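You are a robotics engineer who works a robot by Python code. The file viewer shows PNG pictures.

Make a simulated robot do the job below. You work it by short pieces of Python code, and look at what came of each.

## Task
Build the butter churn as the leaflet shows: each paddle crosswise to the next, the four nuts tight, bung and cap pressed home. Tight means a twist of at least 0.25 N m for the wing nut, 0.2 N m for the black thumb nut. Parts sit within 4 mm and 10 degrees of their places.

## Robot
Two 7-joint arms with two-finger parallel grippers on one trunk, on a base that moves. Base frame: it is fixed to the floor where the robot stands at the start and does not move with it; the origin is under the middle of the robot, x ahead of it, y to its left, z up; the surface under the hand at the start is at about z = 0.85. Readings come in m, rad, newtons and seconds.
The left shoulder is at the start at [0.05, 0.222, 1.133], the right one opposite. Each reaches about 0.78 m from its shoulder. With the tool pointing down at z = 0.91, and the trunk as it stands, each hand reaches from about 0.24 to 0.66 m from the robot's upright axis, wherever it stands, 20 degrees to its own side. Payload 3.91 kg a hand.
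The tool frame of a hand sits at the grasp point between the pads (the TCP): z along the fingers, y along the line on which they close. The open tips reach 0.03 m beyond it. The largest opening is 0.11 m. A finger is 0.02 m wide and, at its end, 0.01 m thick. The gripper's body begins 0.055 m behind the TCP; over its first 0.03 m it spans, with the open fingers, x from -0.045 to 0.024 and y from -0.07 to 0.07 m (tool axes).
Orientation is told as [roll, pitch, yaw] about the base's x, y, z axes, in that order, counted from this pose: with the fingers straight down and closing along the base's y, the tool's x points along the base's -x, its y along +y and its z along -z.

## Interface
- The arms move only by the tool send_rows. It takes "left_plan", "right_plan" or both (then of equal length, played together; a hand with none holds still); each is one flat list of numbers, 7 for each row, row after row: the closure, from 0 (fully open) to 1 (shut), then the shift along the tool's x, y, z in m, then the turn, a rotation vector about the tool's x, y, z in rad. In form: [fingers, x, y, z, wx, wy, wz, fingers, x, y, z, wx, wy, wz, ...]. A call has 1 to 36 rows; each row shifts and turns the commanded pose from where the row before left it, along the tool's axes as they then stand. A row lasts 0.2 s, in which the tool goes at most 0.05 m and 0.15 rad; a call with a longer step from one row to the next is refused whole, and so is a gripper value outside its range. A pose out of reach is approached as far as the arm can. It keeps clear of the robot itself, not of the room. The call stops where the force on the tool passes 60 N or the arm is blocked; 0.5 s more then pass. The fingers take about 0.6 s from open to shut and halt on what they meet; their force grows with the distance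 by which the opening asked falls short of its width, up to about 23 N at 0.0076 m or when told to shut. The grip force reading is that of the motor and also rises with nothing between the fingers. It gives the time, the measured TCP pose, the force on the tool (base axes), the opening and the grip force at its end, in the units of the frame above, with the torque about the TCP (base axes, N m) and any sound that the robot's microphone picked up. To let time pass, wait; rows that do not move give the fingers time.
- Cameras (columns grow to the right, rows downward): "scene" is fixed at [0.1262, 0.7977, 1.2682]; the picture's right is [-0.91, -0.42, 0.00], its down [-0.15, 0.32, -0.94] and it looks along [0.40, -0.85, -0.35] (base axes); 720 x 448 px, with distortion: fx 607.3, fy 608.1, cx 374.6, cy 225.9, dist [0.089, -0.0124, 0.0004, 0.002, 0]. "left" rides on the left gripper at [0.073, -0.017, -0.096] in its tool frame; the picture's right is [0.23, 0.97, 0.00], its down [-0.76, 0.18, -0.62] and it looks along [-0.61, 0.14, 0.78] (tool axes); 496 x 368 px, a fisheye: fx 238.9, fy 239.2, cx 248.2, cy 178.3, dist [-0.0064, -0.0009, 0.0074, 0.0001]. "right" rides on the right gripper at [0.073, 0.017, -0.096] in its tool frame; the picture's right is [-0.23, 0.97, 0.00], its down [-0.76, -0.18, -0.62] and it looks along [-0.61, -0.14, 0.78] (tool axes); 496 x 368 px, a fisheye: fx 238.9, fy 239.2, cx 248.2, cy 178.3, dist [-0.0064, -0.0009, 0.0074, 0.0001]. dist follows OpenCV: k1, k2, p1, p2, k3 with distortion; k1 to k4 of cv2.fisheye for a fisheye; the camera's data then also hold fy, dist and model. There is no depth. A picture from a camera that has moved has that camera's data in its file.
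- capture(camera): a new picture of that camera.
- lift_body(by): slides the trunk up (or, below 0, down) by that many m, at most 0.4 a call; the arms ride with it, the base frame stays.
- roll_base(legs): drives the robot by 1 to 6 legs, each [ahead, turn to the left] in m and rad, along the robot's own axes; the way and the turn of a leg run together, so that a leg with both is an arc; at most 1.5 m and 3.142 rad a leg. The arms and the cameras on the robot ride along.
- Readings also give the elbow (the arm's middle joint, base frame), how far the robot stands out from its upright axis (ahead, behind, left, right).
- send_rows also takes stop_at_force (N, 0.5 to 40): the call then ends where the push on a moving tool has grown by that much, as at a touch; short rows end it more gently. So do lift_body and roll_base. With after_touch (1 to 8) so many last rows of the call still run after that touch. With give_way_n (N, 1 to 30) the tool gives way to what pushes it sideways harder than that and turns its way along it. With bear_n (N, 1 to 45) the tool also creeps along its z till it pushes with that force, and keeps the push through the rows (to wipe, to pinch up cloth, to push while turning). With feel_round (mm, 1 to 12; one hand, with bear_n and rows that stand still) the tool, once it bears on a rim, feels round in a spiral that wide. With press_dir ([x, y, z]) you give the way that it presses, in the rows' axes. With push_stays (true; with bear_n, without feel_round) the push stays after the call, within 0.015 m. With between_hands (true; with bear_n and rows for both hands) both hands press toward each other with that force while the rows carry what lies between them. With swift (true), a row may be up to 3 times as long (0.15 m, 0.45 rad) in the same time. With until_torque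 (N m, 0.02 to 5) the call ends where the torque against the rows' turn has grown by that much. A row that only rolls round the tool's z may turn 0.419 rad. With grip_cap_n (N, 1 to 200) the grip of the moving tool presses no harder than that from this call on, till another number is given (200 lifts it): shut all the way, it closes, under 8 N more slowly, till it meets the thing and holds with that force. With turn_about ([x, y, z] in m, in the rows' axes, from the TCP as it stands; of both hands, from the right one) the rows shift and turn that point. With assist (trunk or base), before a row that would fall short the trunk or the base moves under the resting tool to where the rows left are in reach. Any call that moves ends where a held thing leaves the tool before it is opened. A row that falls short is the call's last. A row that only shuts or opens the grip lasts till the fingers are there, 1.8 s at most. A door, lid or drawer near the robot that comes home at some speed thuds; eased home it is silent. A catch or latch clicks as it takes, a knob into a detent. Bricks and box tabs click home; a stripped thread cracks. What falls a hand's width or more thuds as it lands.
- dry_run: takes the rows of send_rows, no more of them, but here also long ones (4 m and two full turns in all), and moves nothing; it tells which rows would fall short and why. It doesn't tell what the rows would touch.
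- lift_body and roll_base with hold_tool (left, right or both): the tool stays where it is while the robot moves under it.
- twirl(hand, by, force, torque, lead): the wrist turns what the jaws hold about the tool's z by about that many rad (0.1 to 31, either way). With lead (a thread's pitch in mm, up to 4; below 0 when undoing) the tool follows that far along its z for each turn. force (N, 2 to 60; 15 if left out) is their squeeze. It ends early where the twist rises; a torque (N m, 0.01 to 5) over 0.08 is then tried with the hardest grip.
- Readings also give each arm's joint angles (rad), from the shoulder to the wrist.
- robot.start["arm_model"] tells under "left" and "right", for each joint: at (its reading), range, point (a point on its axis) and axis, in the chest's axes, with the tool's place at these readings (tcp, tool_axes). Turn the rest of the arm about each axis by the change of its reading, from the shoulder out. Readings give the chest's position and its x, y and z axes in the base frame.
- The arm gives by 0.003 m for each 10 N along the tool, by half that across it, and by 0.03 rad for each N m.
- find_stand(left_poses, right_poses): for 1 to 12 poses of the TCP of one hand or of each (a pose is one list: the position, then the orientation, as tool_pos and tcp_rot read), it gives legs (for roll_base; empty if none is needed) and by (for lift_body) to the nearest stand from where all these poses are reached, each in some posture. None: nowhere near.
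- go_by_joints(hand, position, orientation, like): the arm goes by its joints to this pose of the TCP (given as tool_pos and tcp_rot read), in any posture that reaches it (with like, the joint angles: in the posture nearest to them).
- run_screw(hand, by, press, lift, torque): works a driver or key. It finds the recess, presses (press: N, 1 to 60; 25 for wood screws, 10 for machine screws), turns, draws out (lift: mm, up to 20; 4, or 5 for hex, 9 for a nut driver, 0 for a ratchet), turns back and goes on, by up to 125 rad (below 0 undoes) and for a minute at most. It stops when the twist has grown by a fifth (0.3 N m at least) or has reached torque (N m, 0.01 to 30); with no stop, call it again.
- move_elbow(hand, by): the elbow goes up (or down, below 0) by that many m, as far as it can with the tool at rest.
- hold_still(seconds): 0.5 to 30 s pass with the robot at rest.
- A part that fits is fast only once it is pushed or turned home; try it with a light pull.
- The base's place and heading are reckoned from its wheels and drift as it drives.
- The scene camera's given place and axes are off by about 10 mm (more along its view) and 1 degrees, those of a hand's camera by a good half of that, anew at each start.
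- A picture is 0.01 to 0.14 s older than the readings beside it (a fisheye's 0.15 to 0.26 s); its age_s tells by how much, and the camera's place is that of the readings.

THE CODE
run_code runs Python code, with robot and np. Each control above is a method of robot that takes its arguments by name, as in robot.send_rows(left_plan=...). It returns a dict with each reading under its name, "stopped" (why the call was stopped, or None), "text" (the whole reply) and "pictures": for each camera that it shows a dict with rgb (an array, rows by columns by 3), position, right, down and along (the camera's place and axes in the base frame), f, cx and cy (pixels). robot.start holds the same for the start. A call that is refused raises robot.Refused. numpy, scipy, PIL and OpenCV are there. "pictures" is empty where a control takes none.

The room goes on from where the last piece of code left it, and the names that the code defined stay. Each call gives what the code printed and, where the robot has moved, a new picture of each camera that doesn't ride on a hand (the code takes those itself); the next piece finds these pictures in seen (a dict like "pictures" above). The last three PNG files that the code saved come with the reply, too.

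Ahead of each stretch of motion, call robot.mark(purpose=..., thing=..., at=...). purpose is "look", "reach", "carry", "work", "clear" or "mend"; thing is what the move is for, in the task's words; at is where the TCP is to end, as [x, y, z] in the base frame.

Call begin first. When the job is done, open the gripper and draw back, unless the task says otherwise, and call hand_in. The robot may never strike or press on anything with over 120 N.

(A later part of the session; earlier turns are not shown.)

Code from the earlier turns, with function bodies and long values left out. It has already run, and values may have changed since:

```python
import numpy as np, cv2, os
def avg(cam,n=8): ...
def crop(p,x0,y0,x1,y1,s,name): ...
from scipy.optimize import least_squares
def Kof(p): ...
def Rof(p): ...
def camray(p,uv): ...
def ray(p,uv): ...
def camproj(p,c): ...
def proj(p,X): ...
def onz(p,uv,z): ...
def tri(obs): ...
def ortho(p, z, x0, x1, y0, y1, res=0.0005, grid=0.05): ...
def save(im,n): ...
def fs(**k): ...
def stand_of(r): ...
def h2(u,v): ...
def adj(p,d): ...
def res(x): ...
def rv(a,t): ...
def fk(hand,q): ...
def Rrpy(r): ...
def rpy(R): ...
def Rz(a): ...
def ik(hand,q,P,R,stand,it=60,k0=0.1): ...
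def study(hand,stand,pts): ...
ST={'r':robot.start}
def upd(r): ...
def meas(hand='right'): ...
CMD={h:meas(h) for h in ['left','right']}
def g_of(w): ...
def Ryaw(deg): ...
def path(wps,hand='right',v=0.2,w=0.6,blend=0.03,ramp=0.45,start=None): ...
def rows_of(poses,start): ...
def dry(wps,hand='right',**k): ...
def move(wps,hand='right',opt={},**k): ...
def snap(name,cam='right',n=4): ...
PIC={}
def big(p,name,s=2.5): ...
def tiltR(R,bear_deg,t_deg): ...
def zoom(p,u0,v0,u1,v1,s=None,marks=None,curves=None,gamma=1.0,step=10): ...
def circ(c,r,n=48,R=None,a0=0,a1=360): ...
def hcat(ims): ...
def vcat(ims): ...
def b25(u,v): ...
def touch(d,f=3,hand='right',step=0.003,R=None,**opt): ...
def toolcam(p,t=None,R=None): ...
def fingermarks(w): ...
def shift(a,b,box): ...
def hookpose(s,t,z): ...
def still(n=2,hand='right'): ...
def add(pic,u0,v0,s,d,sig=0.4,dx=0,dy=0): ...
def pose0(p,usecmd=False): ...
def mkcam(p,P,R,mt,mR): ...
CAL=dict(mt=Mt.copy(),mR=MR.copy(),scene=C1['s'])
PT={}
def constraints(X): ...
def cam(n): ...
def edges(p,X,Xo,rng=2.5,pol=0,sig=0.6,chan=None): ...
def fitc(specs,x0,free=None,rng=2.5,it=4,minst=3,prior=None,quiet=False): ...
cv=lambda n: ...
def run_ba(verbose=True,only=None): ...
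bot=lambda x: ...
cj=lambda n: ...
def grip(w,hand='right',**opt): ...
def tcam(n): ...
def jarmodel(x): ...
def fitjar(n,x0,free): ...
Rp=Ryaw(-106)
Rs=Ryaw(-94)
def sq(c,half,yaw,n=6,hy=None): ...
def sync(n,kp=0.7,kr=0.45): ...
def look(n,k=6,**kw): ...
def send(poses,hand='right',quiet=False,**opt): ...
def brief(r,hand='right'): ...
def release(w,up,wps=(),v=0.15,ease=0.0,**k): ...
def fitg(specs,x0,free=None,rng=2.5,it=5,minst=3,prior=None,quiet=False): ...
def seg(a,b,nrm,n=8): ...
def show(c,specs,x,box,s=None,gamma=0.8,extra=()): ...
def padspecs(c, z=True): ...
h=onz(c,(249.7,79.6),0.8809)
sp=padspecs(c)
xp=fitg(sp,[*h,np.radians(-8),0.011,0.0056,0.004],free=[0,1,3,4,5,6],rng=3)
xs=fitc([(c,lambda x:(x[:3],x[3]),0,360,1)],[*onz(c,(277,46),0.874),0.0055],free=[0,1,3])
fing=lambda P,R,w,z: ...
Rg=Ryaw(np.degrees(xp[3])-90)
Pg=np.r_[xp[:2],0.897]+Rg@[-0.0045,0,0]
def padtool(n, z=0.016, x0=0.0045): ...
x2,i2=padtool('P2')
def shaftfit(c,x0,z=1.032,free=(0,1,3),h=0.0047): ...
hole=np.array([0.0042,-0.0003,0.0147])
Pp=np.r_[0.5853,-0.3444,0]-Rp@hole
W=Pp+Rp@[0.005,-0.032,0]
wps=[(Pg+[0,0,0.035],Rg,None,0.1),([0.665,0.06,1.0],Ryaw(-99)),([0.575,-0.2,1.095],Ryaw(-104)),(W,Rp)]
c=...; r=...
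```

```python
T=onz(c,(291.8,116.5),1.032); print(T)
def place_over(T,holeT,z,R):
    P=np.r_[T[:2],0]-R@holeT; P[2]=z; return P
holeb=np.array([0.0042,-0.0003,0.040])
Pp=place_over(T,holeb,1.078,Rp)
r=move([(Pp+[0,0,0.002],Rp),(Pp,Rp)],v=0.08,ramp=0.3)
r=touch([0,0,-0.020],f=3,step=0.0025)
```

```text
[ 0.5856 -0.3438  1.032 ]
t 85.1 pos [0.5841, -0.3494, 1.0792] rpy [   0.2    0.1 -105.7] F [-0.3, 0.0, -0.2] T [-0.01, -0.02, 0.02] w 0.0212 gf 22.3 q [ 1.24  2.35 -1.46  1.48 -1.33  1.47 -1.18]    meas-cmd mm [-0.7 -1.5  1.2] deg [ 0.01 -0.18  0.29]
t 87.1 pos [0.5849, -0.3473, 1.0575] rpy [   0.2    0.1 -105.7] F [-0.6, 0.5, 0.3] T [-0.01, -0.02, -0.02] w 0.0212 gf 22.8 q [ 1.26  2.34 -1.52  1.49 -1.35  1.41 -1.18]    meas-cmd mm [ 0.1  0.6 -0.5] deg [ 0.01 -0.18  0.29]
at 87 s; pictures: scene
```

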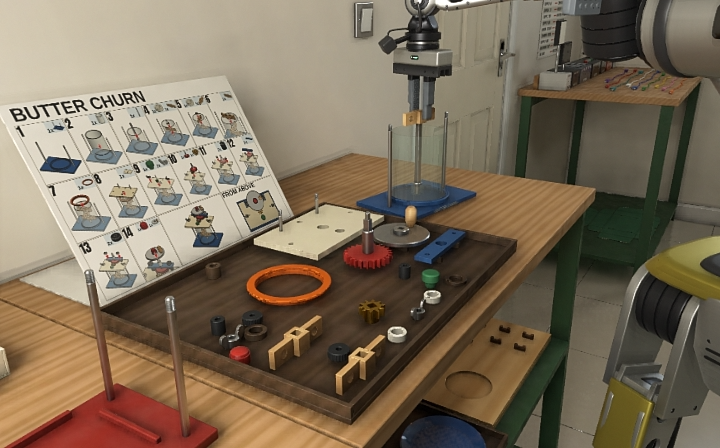

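```python
P,R=CMD['right']
r=move([([P[0],P[1],1.0],Rp)],v=0.09,ramp=0.3)
r=touch([0,0,-0.019],f=4,step=0.005)
snap('P4'); big(PIC['P4'],'a.png',2); snap('S9','scene',8); save(zoom(PIC['S9'],375,85,465,215,s=7,gamma=0.9),'b.png')
```

```text
t 88.7 pos [0.5845, -0.3474, 0.9995] rpy [   0.2    0.1 -105.7] F [0.2, -1.2, -0.6] T [0.03, 0.01, 0.0] w 0.0212 gf 23.4 q [ 1.34  2.3  -1.7   1.49 -1.39  1.28 -1.17]    meas-cmd mm [-0.3  0.5 -0.5] deg [ 0.01 -0.18  0.29]
t 89.9 pos [0.5851, -0.3478, 0.9808] rpy [   0.2    0.1 -105.7] F [0.1, 0.5, -0.7] T [0.02, 0.02, -0.01] w 0.0212 gf 23.0 q [ 1.36  2.29 -1.76  1.48 -1.39  1.23 -1.17]    meas-cmd mm [ 0.3  0.1 -0.2] deg [ 0.01 -0.18  0.29]
at 90 s; pictures: scene, a.png, b.png
```

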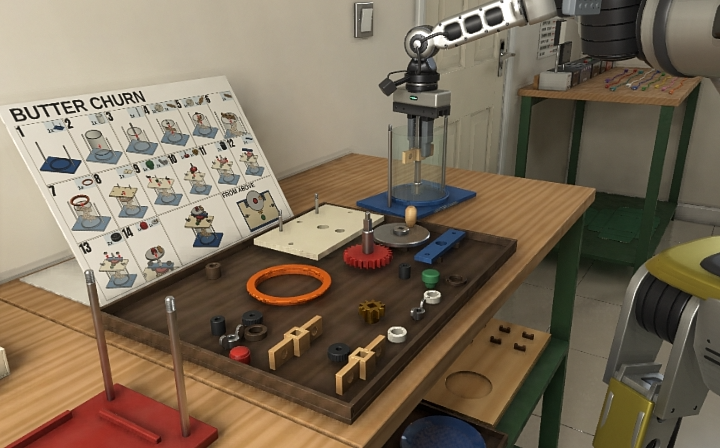

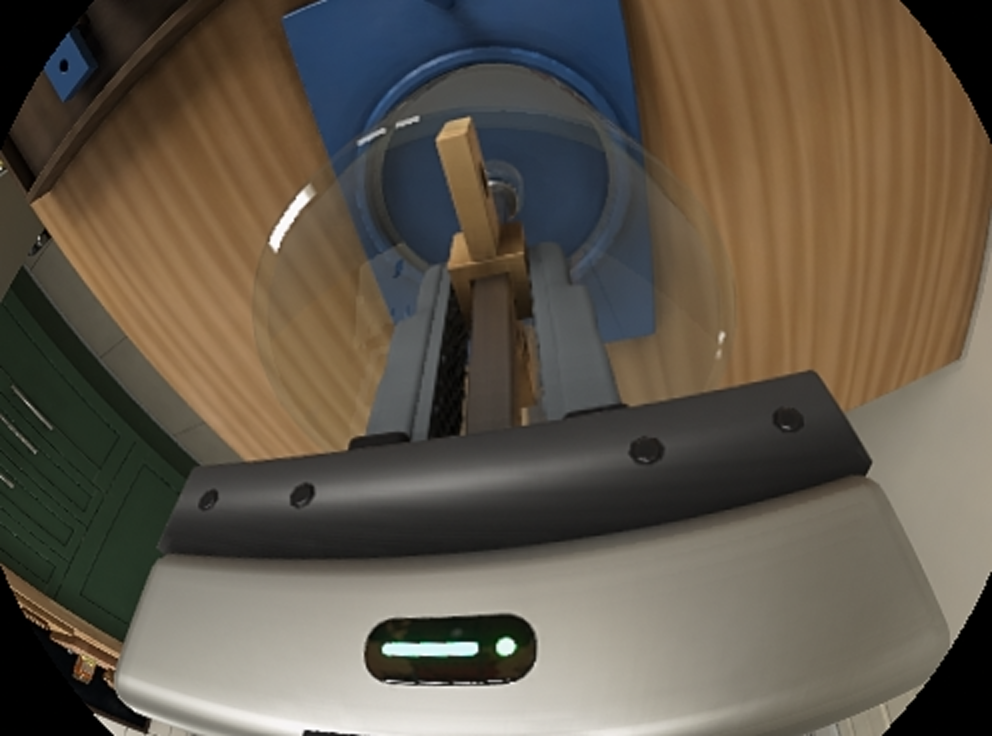

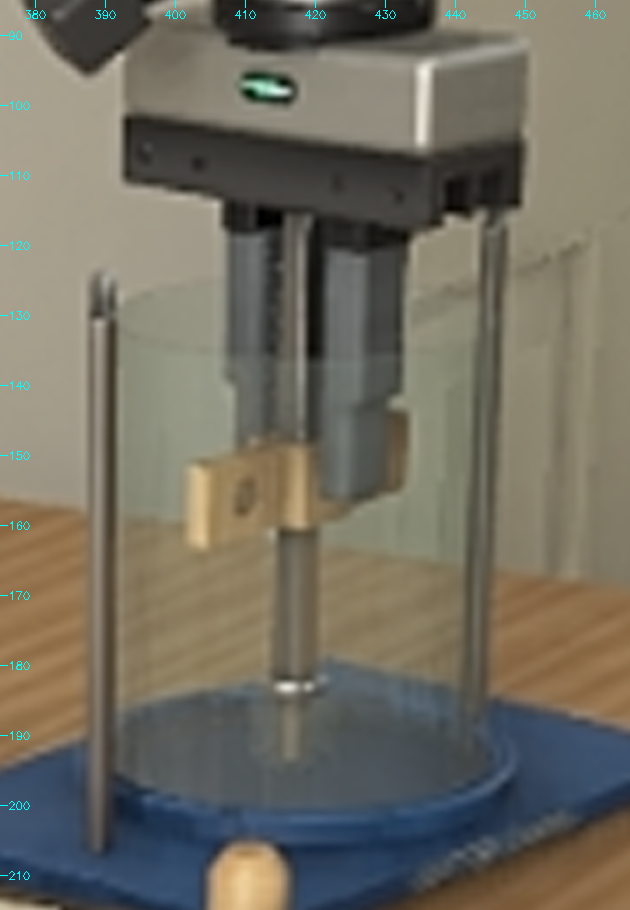

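```python
robot.mark(purpose='clear',thing='first paddle',at=[0.585,-0.348,1.08])
r=release(0.029,0.097); c=look('P5')
snap('S10','scene',8); cs=cam('S10')
a=zoom(c,215,30,285,160,s=6,gamma=0.7,curves=[proj(c,sq([0.5856,-0.3438,1.032],0.005,-16))]); b=zoom(cs,375,105,465,215,s=7,gamma=0.9,marks=proj(cs,[[0.585,-0.344,z] for z in(0.89,0.915,1.032)]))
robot.mark(purpose='reach',thing='white spacer',at=[0.388,0.071,0.889])
Pa=PT['wB']
wps=[([0.55,-0.24,1.09],Ryaw(-102),0.04),([0.41,0.03,0.99],Rs),([Pa[0],Pa[1],0.925],Rs)]
r=dry(wps)
if 'every row' in r['text']:
    r=move(wps); c=look('W1')
    d=zoom(c,190,70,300,180,s=5,gamma=0.8,curves=[proj(c,circ(Pa,0.012,24))])
    save(hcat([a,b,d]),'a.png')
```

```text
t 92.2 pos [0.5849, -0.3463, 1.0775] rpy [  -0.1   -0.3 -105.8] F [0.5, 0.3, 0.5] T [0.01, -0.01, -0.01] w 0.029 gf 0.0 q [ 1.24  2.35 -1.46  1.48 -1.33  1.46 -1.18]    meas-cmd mm [ 0.1  1.6 -0.5] deg [-0.24  0.19  0.17]
16 rows; every row is in reach
t 95.6 pos [0.3884, 0.0715, 0.9246] rpy [ -0.1  -0.2 -94.3] F [-0.4, 0.4, 0.0] T [-0.01, 0.02, 0.0] w 0.0404 gf 0.0 q [ 0.93  1.37 -1.38  2.36 -1.98  1.35  0.5 ]    meas-cmd mm [ 0.5  0.5 -0.4] deg [-0.16  0.13 -0.25]
at 96 s; pictures: scene, a.png
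```

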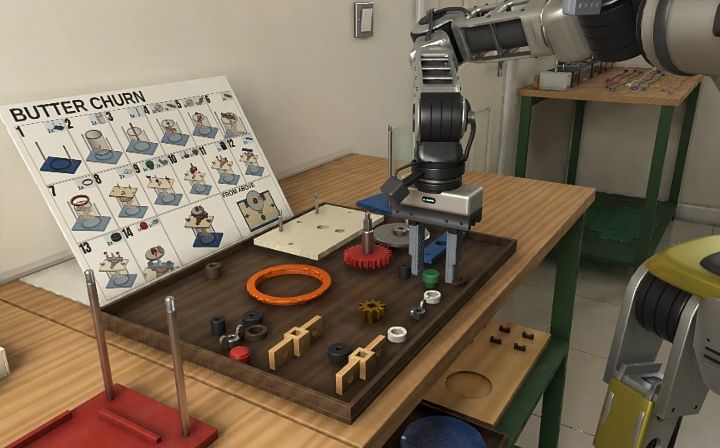

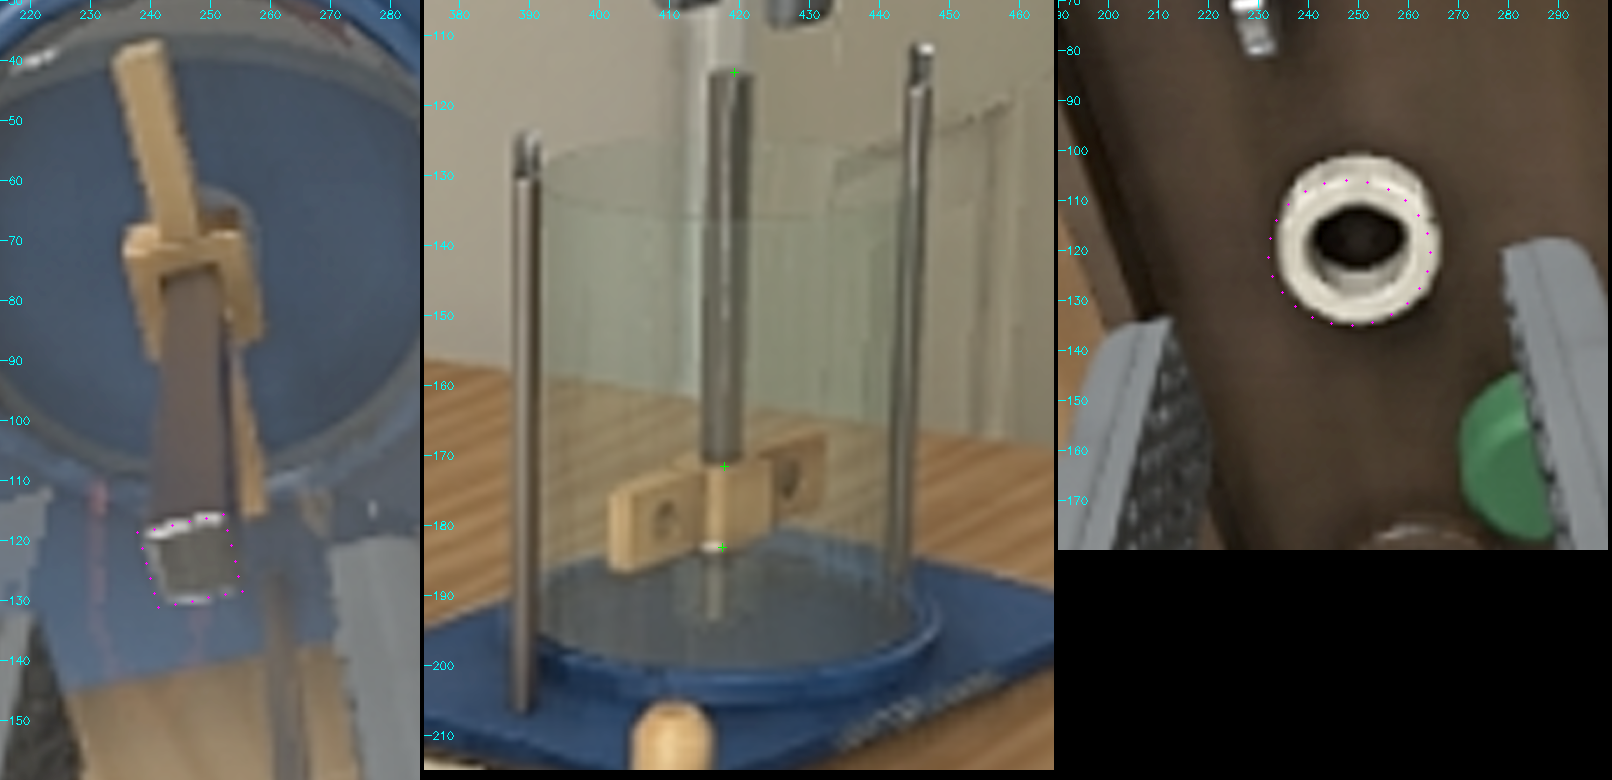

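```python
def ringspecs(c,az,pol=1):
    """top face of a ring seen from azimuth az (deg, toward the camera); pol=1: bright ring. x: centre, r out, r in"""
    o=lambda x,dr:circ(x[:3],x[3]+dr,30,None,az+85,az+275); i=lambda x,dr:circ(x[:3],x[4]+dr,24,None,az-75,az+75)
    return [(c,o,-pol),(c,i,pol)]
def azim(c,P): d=c['position']-np.array(P); return np.degrees(np.arctan2(d[1],d[0]))
def tw(n): return mkcam(PIC[n],np.zeros(3),Ryaw(-90),CAL['mt'],CAL['mR'])
sp=ringspecs(c,azim(c,Pa)); xw=fitg(sp,[*onz(c,(250,120),Pa[2]),0.012,0.0077],free=[0,1,3,4])
Pg=np.r_[xw[:2],0.8885]
r=move([(Pg+[0,0,0.02],Rs,0.033),(Pg,Rs,0.032)],v=0.08,ramp=0.35)
r=grip(0); snap('W2'); zt=meas()[0][2]*0.5+0.8885*0.5-Pa[2]
ct=tw('W2'); spt=ringspecs(ct,77); xt=fitg(spt,[0,0,-zt,xw[3],xw[4]],free=[0,1],rng=2.5)
save(hcat([show(c,sp,xw,(220,90,280,150),s=8),show(ct,spt,xt,(215,110,280,175),s=8)]),'a.png')
robot.mark(purpose='carry',thing='white spacer',at=[0.5856,-0.344,0.982])
holeb=np.array([xt[1],xt[0],zt+0.010])
Tn=np.array([0.5856,-0.3438,1.032]); Pp=place_over(Tn,holeb,1.032+holeb[2]+0.012,Rp)
wps=[(Pg+[0,0,0.04],Rs,None,0.12),([0.42,0.02,1.0],Rs),([0.53,-0.22,1.09],Ryaw(-103)),(Pp+Rp@[0.008,-0.03,0],Rp)]
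r=dry(wps)
if 'every row' in r['text'] and 0.02<ST['r']['right_grip_width']<0.026:
    r=move(wps); c=look('W3',8)
    save(zoom(c,215,85,325,175,s=9,gamma=0.8,curves=[proj(c,sq(Tn,0.005,-16)),proj(ct,circ(xt[:3],xt[4],24))]),'b.png')
```

```text
fit [0.3894 0.0709 0.8661 0.0117 0.008 ] n 54 med px 0.1
t 97.2 pos [0.389, 0.069, 0.8896] rpy [  0.2  -0.1 -93.8] F [-0.2, -0.3, 0.2] T [0.04, -0.03, 0.01] w 0.0318 gf 0.0 q [ 0.85  1.33 -1.43  2.29 -2.08  1.27  0.5 ]    meas-cmd mm [-0.4 -1.9  1.1] deg [-0.13 -0.16  0.21]
t 97.8 pos [0.3895, 0.0692, 0.8897] rpy [  0.2   0.1 -94.3] F [0.0, 0.0, -1.0] T [-0.03, -0.01, -0.03] w 0.0231 gf 22.9 q [ 0.85  1.33 -1.43  2.29 -2.08  1.27  0.51]    meas-cmd mm [ 0.1 -1.7  1.2] deg [ 0.04 -0.18 -0.31]
fit [-0.0003  0.     -0.023   0.0117  0.008 ] n 53 med px 0.21
17 rows; every row is in reach
t 101.5 pos [0.5584, -0.3291, 1.0771] rpy [   0.2    0.1 -105.9] F [-0.4, -0.3, 0.5] T [-0.02, -0.02, 0.02] w 0.0231 gf 23.2 q [ 1.26  2.43 -1.46  1.66 -1.35  1.45 -1.09]    meas-cmd mm [-0.9 -1.2  0.1] deg [ 0.06 -0.2   0.12]
at 102 s; pictures: scene, a.png, b.png
```

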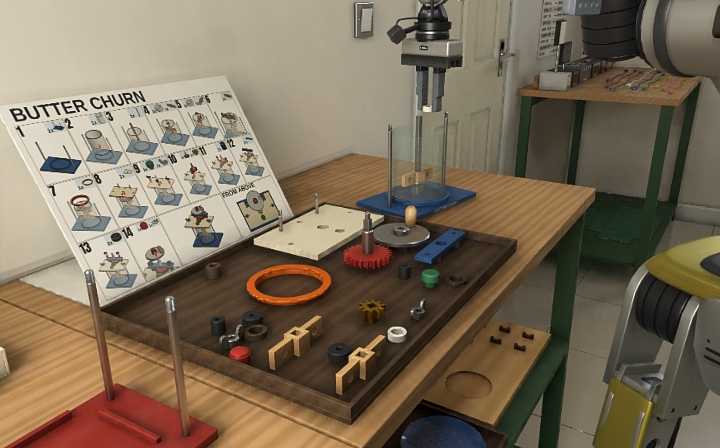

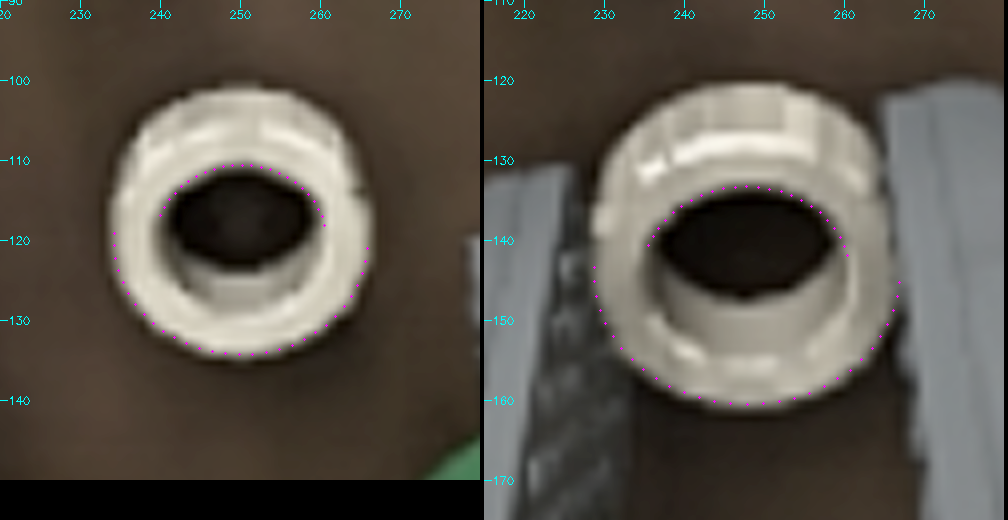

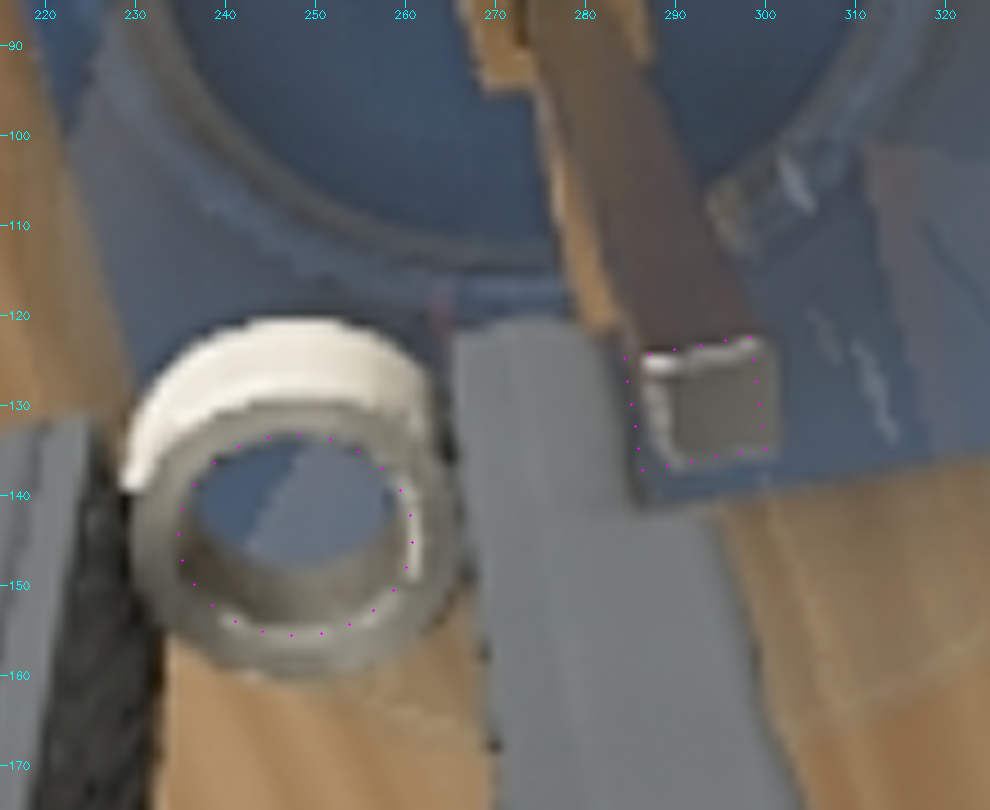

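```python
T=onz(c,(294.2,129.9),1.032); print(T)
def thread_on(T,holeb,R,above=0.005,depth=0.014,f=3):
    Pp=place_over(T,holeb,T[2]+holeb[2]+above,R)
    move([(Pp+[0,0,0.002],R),(Pp,R)],v=0.08,ramp=0.3)
    return touch([0,0,-(above+depth)],f=f,step=0.003)
r=thread_on(T,holeb,Rp)
if not r['stopped']:
    P,R=CMD['right']; r=move([([P[0],P[1],0.981],Rp)],v=0.08,ramp=0.3)
    robot.mark(purpose='clear',thing='white spacer',at=[0.585,-0.344,1.08])
    r=release(0.031,0.097); c=look('W4')
    snap('S11','scene',8); cs=cam('S11')
    a=zoom(c,215,30,285,160,s=6,gamma=0.7,curves=[proj(c,sq(Tn,0.005,-16))]); b=zoom(cs,375,105,465,215,s=7,gamma=0.9,marks=proj(cs,[[0.585,-0.344,z] for z in(0.89,0.915,0.925,1.032)]))
    save(hcat([a,b]),'a.png')
```

```text
[ 0.5868 -0.3445  1.032 ]
t 102.8 pos [0.5879, -0.3451, 1.0689] rpy [   0.2    0.2 -106.3] F [-0.2, -0.1, 0.6] T [0.0, -0.01, 0.0] w 0.0231 gf 22.7 q [ 1.26  2.34 -1.48  1.48 -1.34  1.45 -1.17]    meas-cmd mm [ 0.8 -0.5 -1.1] deg [ 0.16 -0.28 -0.34]
t 104.9 pos [0.5869, -0.3453, 1.0506] rpy [   0.2    0.3 -106.3] F [0.7, -0.3, 0.4] T [0.01, 0.01, 0.01] w 0.0231 gf 22.9 q [ 1.3   2.33 -1.54  1.49 -1.37  1.42 -1.16]    meas-cmd mm [-0.2 -0.7 -0.4] deg [ 0.21 -0.3  -0.34]
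t 106.6 pos [0.5879, -0.3445, 0.9809] rpy [   0.2    0.2 -106.2] F [-0.9, 0.2, 0.8] T [-0.01, 0.02, 0.01] w 0.0231 gf 23.0 q [ 1.37  2.28 -1.77  1.48 -1.39  1.24 -1.16]    meas-cmd mm [ 0.8  0.1 -0.1] deg [ 0.16 -0.28 -0.23]
t 109.1 pos [0.5874, -0.3443, 1.0775] rpy [   0.2    0.3 -106.2] F [0.7, -0.9, -1.1] T [-0.01, 0.0, -0.02] w 0.0312 gf 0.1 q [ 1.25  2.34 -1.45  1.48 -1.34  1.48 -1.17]    meas-cmd mm [ 0.3  0.3 -0.5] deg [ 0.21 -0.3  -0.23]
at 109 s; pictures: scene, a.png
```

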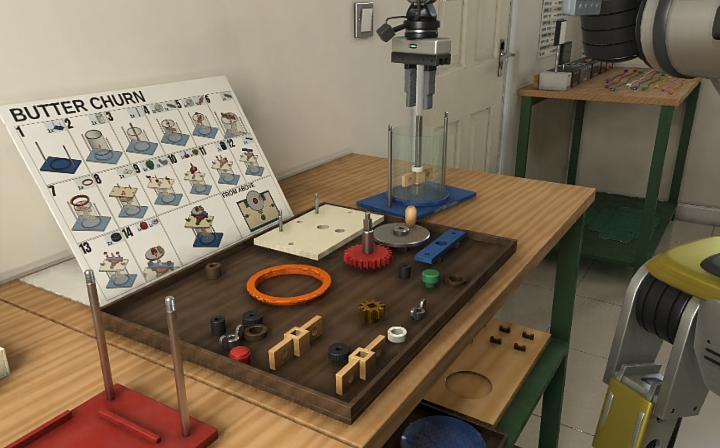

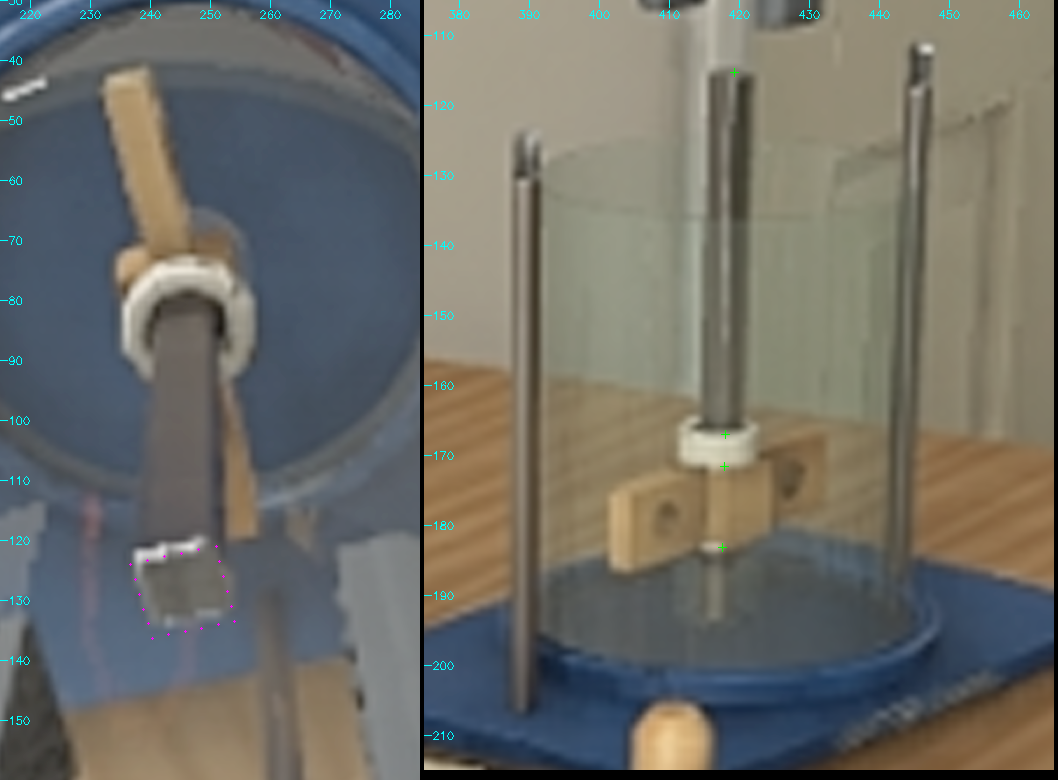

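```python
robot.mark(purpose='reach',thing='second paddle',at=[0.488,0.26,0.897])
Pa=PT['pad2']
wps=[([0.58,-0.22,1.09],Ryaw(-102),0.04),([0.50,0.21,0.99],Rs),([Pa[0],Pa[1]-0.003,0.935],Rs)]
r=dry(wps)
if 'every row' in r['text']:
    r=move(wps); c=look('Q1')
    sp=padspecs(c); xp=fitg(sp,[*Pa,np.radians(-4),0.011,0.0056,0.004],free=[0,1,3],rng=3); print(np.degrees(xp[3]))
    save(show(c,sp,xp,(170,20,340,200),s=4.5),'a.png')
```

```text
20 rows; every row is in reach
t 113.6 pos [0.4879, 0.2602, 0.9348] rpy [ -0.2  -0.1 -94.3] F [1.1, 0.6, 0.5] T [0.0, 0.02, -0.02] w 0.0403 gf 0.0 q [ 1.13  0.81 -1.26  1.52 -1.86  1.54  0.15]    meas-cmd mm [-0.3  0.1 -0.2] deg [-0.04  0.23 -0.25]
fit [ 0.4886  0.2628  0.8809 -0.0712  0.011   0.0056  0.004 ] n 68 med px 0.1
-4.07842172651707
at 114 s; pictures: scene, a.png
```

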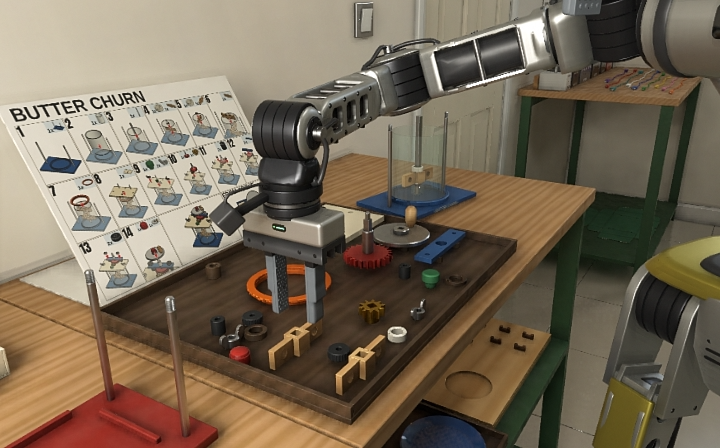

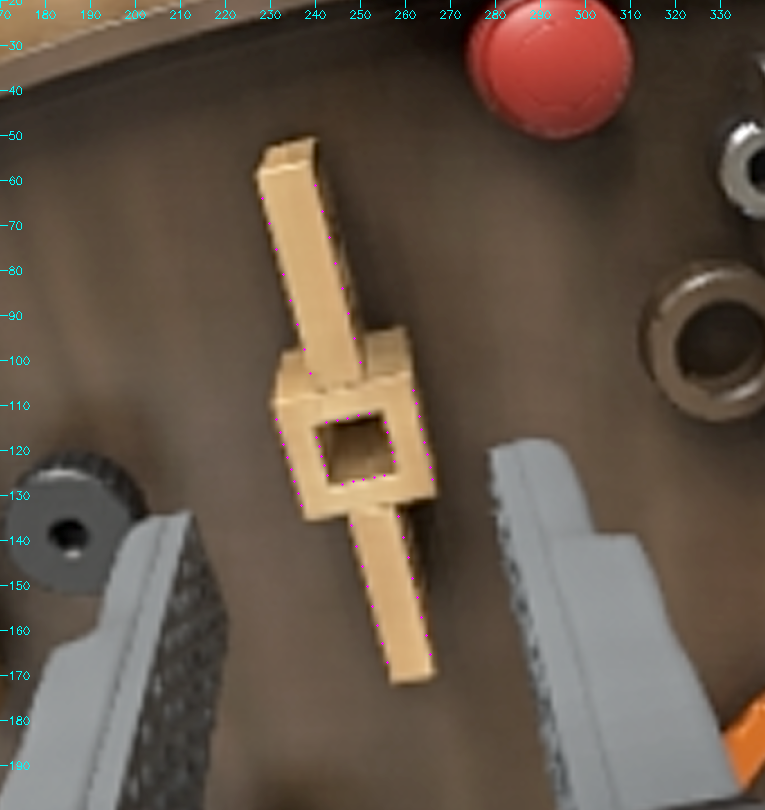

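```python
Rg=Ryaw(np.degrees(xp[3])-90); Pg=np.r_[xp[:2],0.900]+Rg@[-0.002,0,0]
r=move([(Pg+[0,0,0.02],Rg,0.033),(Pg,Rg,0.032)],v=0.08,ramp=0.35)
r=grip(0); snap('Q2'); zt=(pose0(PIC['Q2'])[0][2]+Pg[2])/2-0.8809
x2,i2=padtool('Q2',z=zt,x0=0.002)
robot.mark(purpose='carry',thing='second paddle',at=[0.587,-0.345,0.981])
Rx=Ryaw(-16); holeb=np.array([x2[1],x2[0],zt+0.025]); Tn=np.array([0.586,-0.3438,1.032])
Pp=place_over(Tn,holeb,1.032+holeb[2]+0.012,Rx)
wps=[(Pg+[0,0,0.04],Rg,None,0.12),([0.50,0.18,1.0],Ryaw(-85)),([0.59,-0.16,1.10],Ryaw(-30)),(Pp+Rx@[0.0,0.038,0],Rx)]
r=dry(wps)
if 'every row' in r['text'] and 0.019<ST['r']['right_grip_width']<0.023:
    r=move(wps); c=look('Q3',8); x3,i3=padtool('Q3',z=zt,x0=0.002)
    save(hcat([i3,zoom(c,165,100,235,170,s=10,gamma=0.8,curves=[proj(c,sq(Tn,0.005,-16))])]),'a.png')
```

```text
t 114.9 pos [0.4892, 0.2612, 0.8989] rpy [ -0.2  -0.1 -94.3] F [-0.1, -0.5, 0.3] T [0.0, -0.01, 0.0] w 0.0321 gf 0.2 q [ 1.08  0.78 -1.28  1.46 -1.9   1.46  0.13]    meas-cmd mm [ 0.7  0.4 -1.1] deg [-0.04  0.23 -0.17]
t 115.5 pos [0.4893, 0.2612, 0.8988] rpy [ -0.2  -0.1 -94.3] F [0.3, 0.3, 0.6] T [-0.04, 0.01, 0.0] w 0.0216 gf 22.8 q [ 1.08  0.78 -1.28  1.46 -1.9   1.46  0.13]    meas-cmd mm [ 0.8  0.4 -1.2] deg [-0.04  0.23 -0.17]
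fit [-0.0003  0.0019 -0.0189  0.0009  0.011   0.0056  0.004 ] n 35 med px 0.2
21 rows; every row is in reach
t 120.1 pos [0.5993, -0.3079, 1.0886] rpy [ -0.1   0.  -16. ] F [0.8, -0.5, -0.9] T [0.0, 0.01, 0.02] w 0.0216 gf 23.0 q [ 1.31  2.28 -1.4   1.53 -1.4   1.55 -2.62]    meas-cmd mm [ 0.9 -0.4  0.7] deg [-0.11  0.03 -0.04]
fit [-0.0002  0.0016 -0.0189  0.0021  0.011   0.0056  0.004 ] n 26 med px 0.28
at 120 s; pictures: scene, a.png
```

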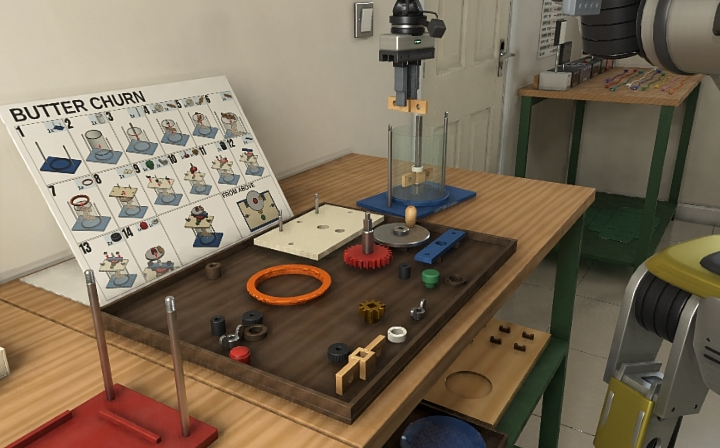

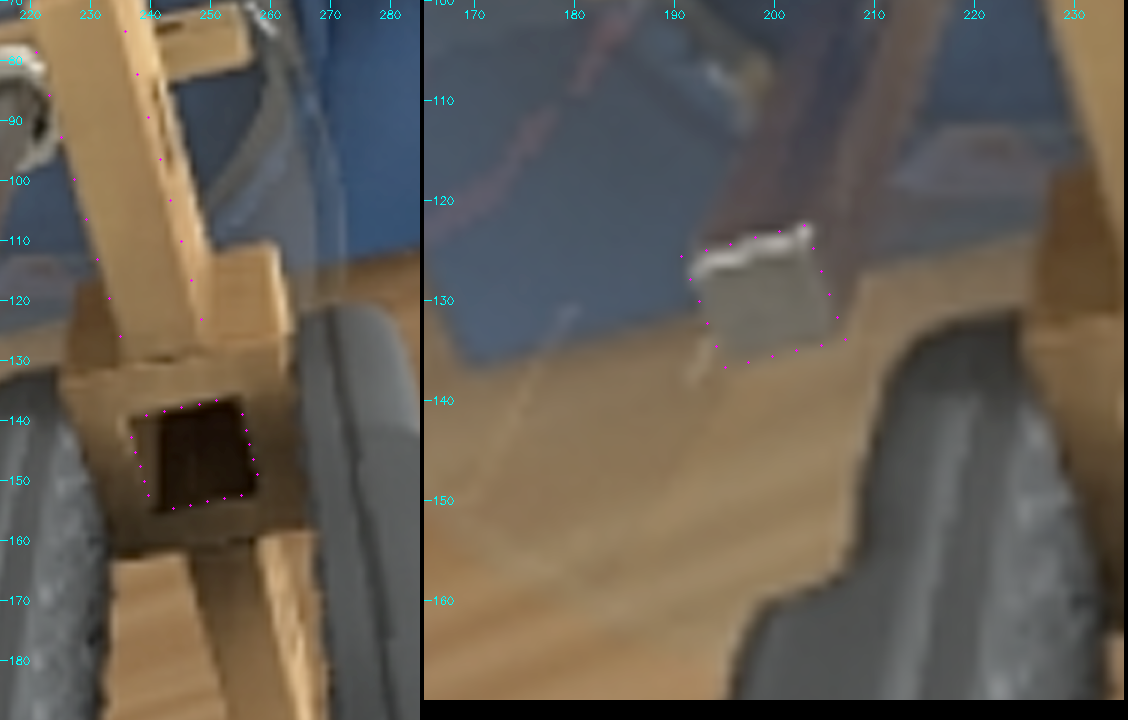

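```python
T=onz(c,(199.0,129.6),1.032); print(T); holeb=np.array([0.0018,-0.0003,zt+0.025])
r=thread_on(T,holeb,Rx)
if not r['stopped']:
    P,R=CMD['right']; r=move([([P[0],P[1],0.981],Rx)],v=0.08,ramp=0.3)
    robot.mark(purpose='clear',thing='second paddle',at=[0.587,-0.344,1.08])
    r=release(0.029,0.097); c=look('Q4')
    snap('S12','scene',8); cs=cam('S12')
    a=zoom(c,205,30,295,160,s=6,gamma=0.7,curves=[proj(c,sq(Tn,0.005,-16))]); b=zoom(cs,375,105,465,215,s=7,gamma=0.9,marks=proj(cs,[[0.586,-0.344,z] for z in(0.89,0.915,0.925,0.95,1.032)]))
    save(hcat([a,b]),'a.png')
```

```text
[ 0.5859 -0.3437  1.032 ]
t 121.4 pos [0.5892, -0.3442, 1.0804] rpy [ -0.1  -0.1 -16.1] F [0.0, 0.2, -0.1] T [-0.03, -0.01, 0.01] w 0.0216 gf 23.0 q [ 1.32  2.33 -1.45  1.48 -1.4   1.52 -2.72]    meas-cmd mm [ 1.5 -0.3 -0.5] deg [-0.14 -0.08 -0.1 ]
t 123.3 pos [0.5888, -0.3432, 1.0609] rpy [ -0.1  -0.1 -16.1] F [0.9, -0.7, -0.7] T [0.03, -0.02, -0.05] w 0.0216 gf 22.5 q [ 1.34  2.32 -1.51  1.49 -1.41  1.48 -2.72]    meas-cmd mm [ 1.1  0.7 -1. ] deg [-0.14 -0.08 -0.1 ]
t 125.2 pos [0.5888, -0.3438, 0.9797] rpy [ -0.1  -0.1 -16.1] F [-0.5, 0.5, -0.7] T [-0.05, 0.04, 0.0] w 0.0216 gf 22.9 q [ 1.43  2.28 -1.76  1.47 -1.44  1.28 -2.72]    meas-cmd mm [ 1.1  0.1 -1.3] deg [-0.14 -0.08 -0.1 ]
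t 127.5 pos [0.5889, -0.3439, 1.0774] rpy [ -0.1  -0.1 -16.1] F [-1.0, -0.6, 0.1] T [0.0, -0.02, -0.03] w 0.0294 gf 0.0 q [ 1.32  2.33 -1.44  1.48 -1.4   1.53 -2.72]    meas-cmd mm [ 1.2 -0.  -0.6] deg [-0.14 -0.08 -0.1 ]
at 128 s; pictures: scene, a.png
```

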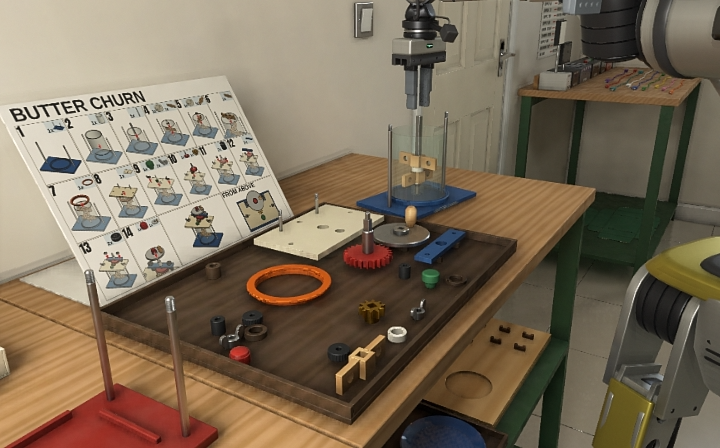

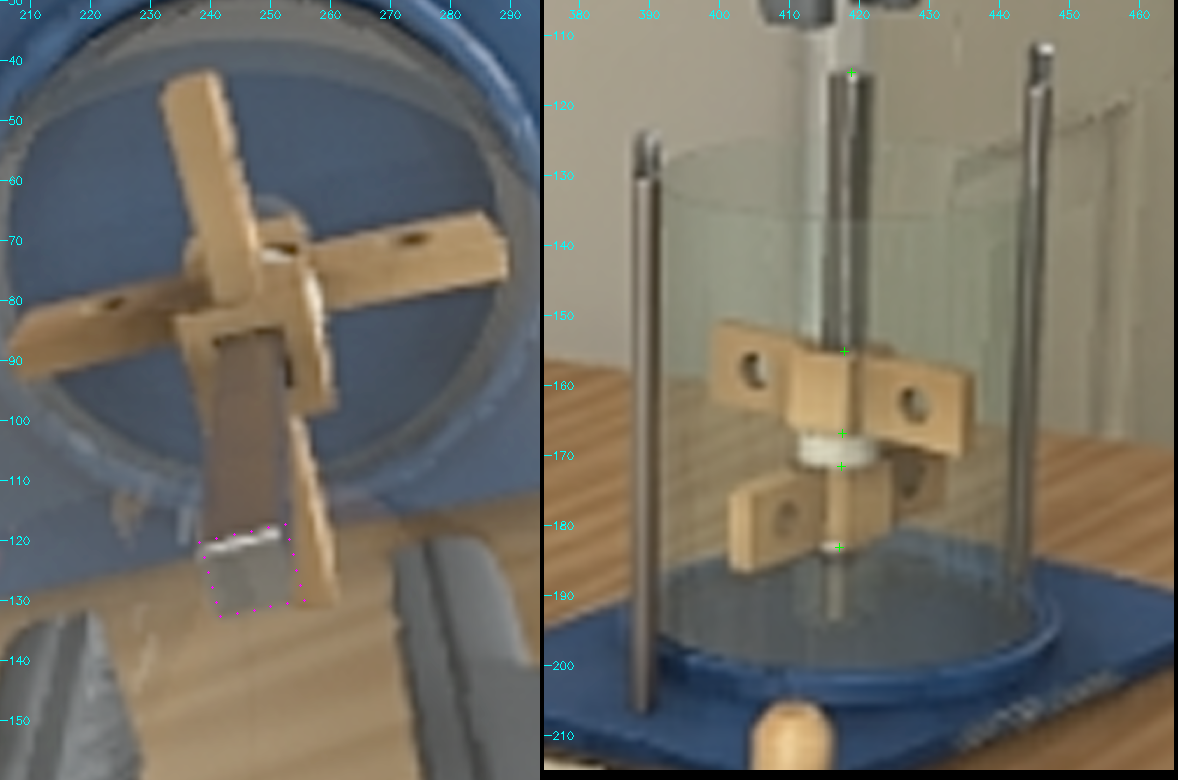

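```python
robot.mark(purpose='reach',thing='white spacer',at=[0.391,0.185,0.889])
Pa=PT['wA']; Rw=Ryaw(-80)
wps=[([0.57,-0.24,1.09],Ryaw(-28),0.04),([0.41,0.14,0.99],Rw),([Pa[0],Pa[1],0.925],Rw)]
r=dry(wps)
if 'every row' in r['text']:
    r=move(wps); c=look('X1')
    sp=ringspecs(c,azim(c,Pa)); xw=fitg(sp,[*Pa,0.0117,0.008],free=[0,1],rng=3)
    Pg=np.r_[xw[:2],0.8885]
    save(show(c,sp,xw,(170,30,340,200),s=4.5,gamma=0.6,extra=[fing(Pg,Rw,0.030,0.868)]),'a.png')
```

```text
19 rows; every row is in reach
t 131.5 pos [0.3909, 0.1853, 0.9248] rpy [  0.    0.1 -79.9] F [0.2, 0.1, 0.4] T [-0.01, 0.0, 0.01] w 0.0397 gf 0.1 q [ 1.05  0.98 -1.36  2.04 -1.92  1.5   0.27]    meas-cmd mm [-0.1  0.5 -0.2] deg [0.11 0.02 0.13]
fit [0.3922 0.1865 0.8661 0.0117 0.008 ] n 54 med px 0.25
at 132 s; pictures: scene, a.png
```

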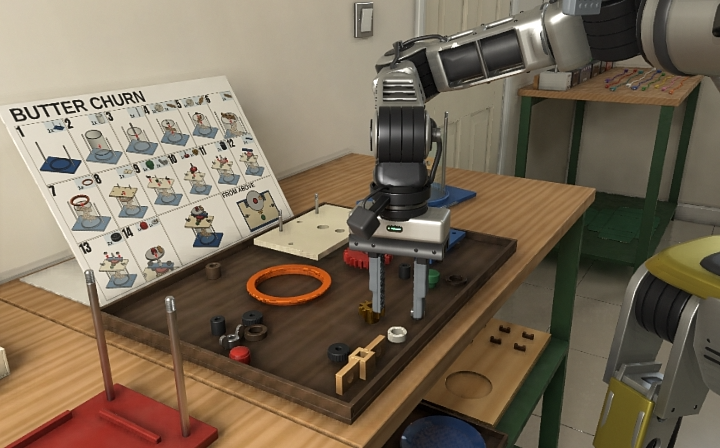

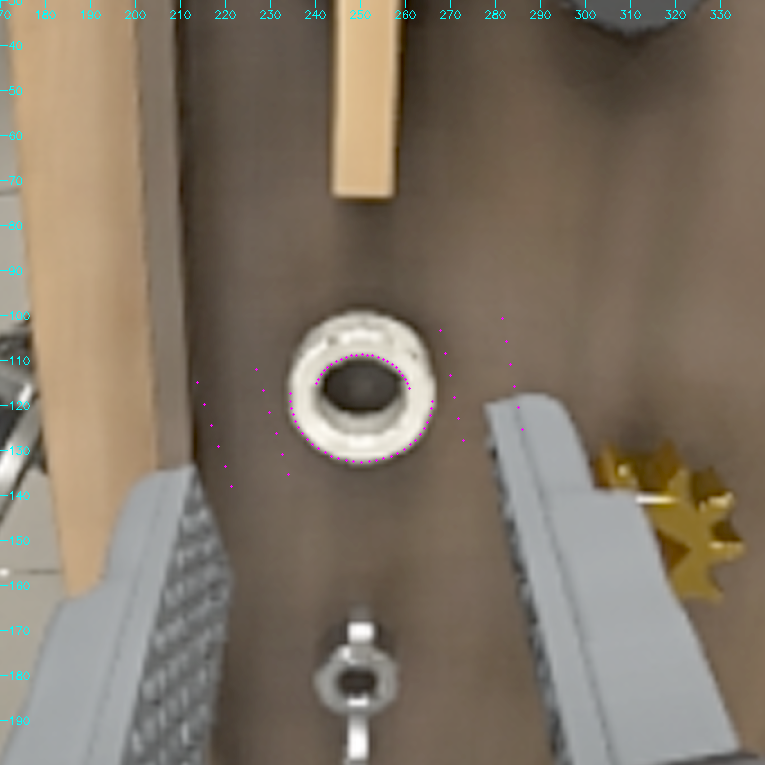

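```python
r=move([(Pg+[0,0,0.02],Rs,0.030),(Pg,Rs,0.029)],v=0.08,ramp=0.35)
r=grip(0); snap('X2'); zt=pose0(PIC['X2'])[0][2]*0.5+0.8885*0.5-Pa[2]
ct=tw('X2'); spt=ringspecs(ct,77); xt=fitg(spt,[0,0,-zt,0.0117,0.008],free=[0,1],rng=2.5)
robot.mark(purpose='carry',thing='white spacer',at=[0.586,-0.344,0.983])
holeb=np.array([xt[1],xt[0],zt+0.010]); Pp=place_over(Tn,holeb,1.032+holeb[2]+0.012,Rp)
wps=[(Pg+[0,0,0.04],Rs,None,0.12),([0.42,0.12,1.0],Rs),([0.53,-0.22,1.09],Ryaw(-103)),(Pp+Rp@[0.008,-0.03,0],Rp)]
r=dry(wps)
if 'every row' in r['text'] and 0.02<ST['r']['right_grip_width']<0.026:
    r=move(wps); c=look('X3',8)
    save(zoom(c,215,85,325,175,s=9,gamma=0.8,curves=[proj(c,sq(Tn,0.005,-16)),proj(ct,circ(xt[:3],xt[4],24))]),'b.png')
```

```text
t 133.2 pos [0.39, 0.1856, 0.8885] rpy [ -0.1  -0.2 -93.8] F [0.3, 0.1, 0.2] T [0.02, -0.03, -0.01] w 0.0292 gf 0.1 q [ 0.97  0.95 -1.37  1.97 -2.    1.44  0.49]    meas-cmd mm [-2.2 -0.9  0. ] deg [-0.17  0.07  0.21]
t 134.0 pos [0.3914, 0.1862, 0.8898] rpy [ -0.1  -0.1 -93.8] F [0.2, 0.1, -0.4] T [0.01, -0.02, 0.02] w 0.0228 gf 22.9 q [ 0.97  0.95 -1.37  1.98 -2.    1.44  0.49]    meas-cmd mm [-0.8 -0.3  1.3] deg [-0.05  0.06  0.21]
fit [-0.0003 -0.0019 -0.023   0.0117  0.008 ] n 54 med px 0.2
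20 rows; every row is in reach
t 138.5 pos [0.561, -0.3263, 1.078] rpy [   0.1    0.1 -105.8] F [0.4, 0.6, 0.3] T [-0.05, 0.0, 0.02] w 0.0228 gf 23.1 q [ 1.28  2.42 -1.46  1.65 -1.36  1.47 -1.08]    meas-cmd mm [ 0.9 -0.2  1. ] deg [ 0.09 -0.09  0.23]
at 138 s; pictures: scene, b.png
```

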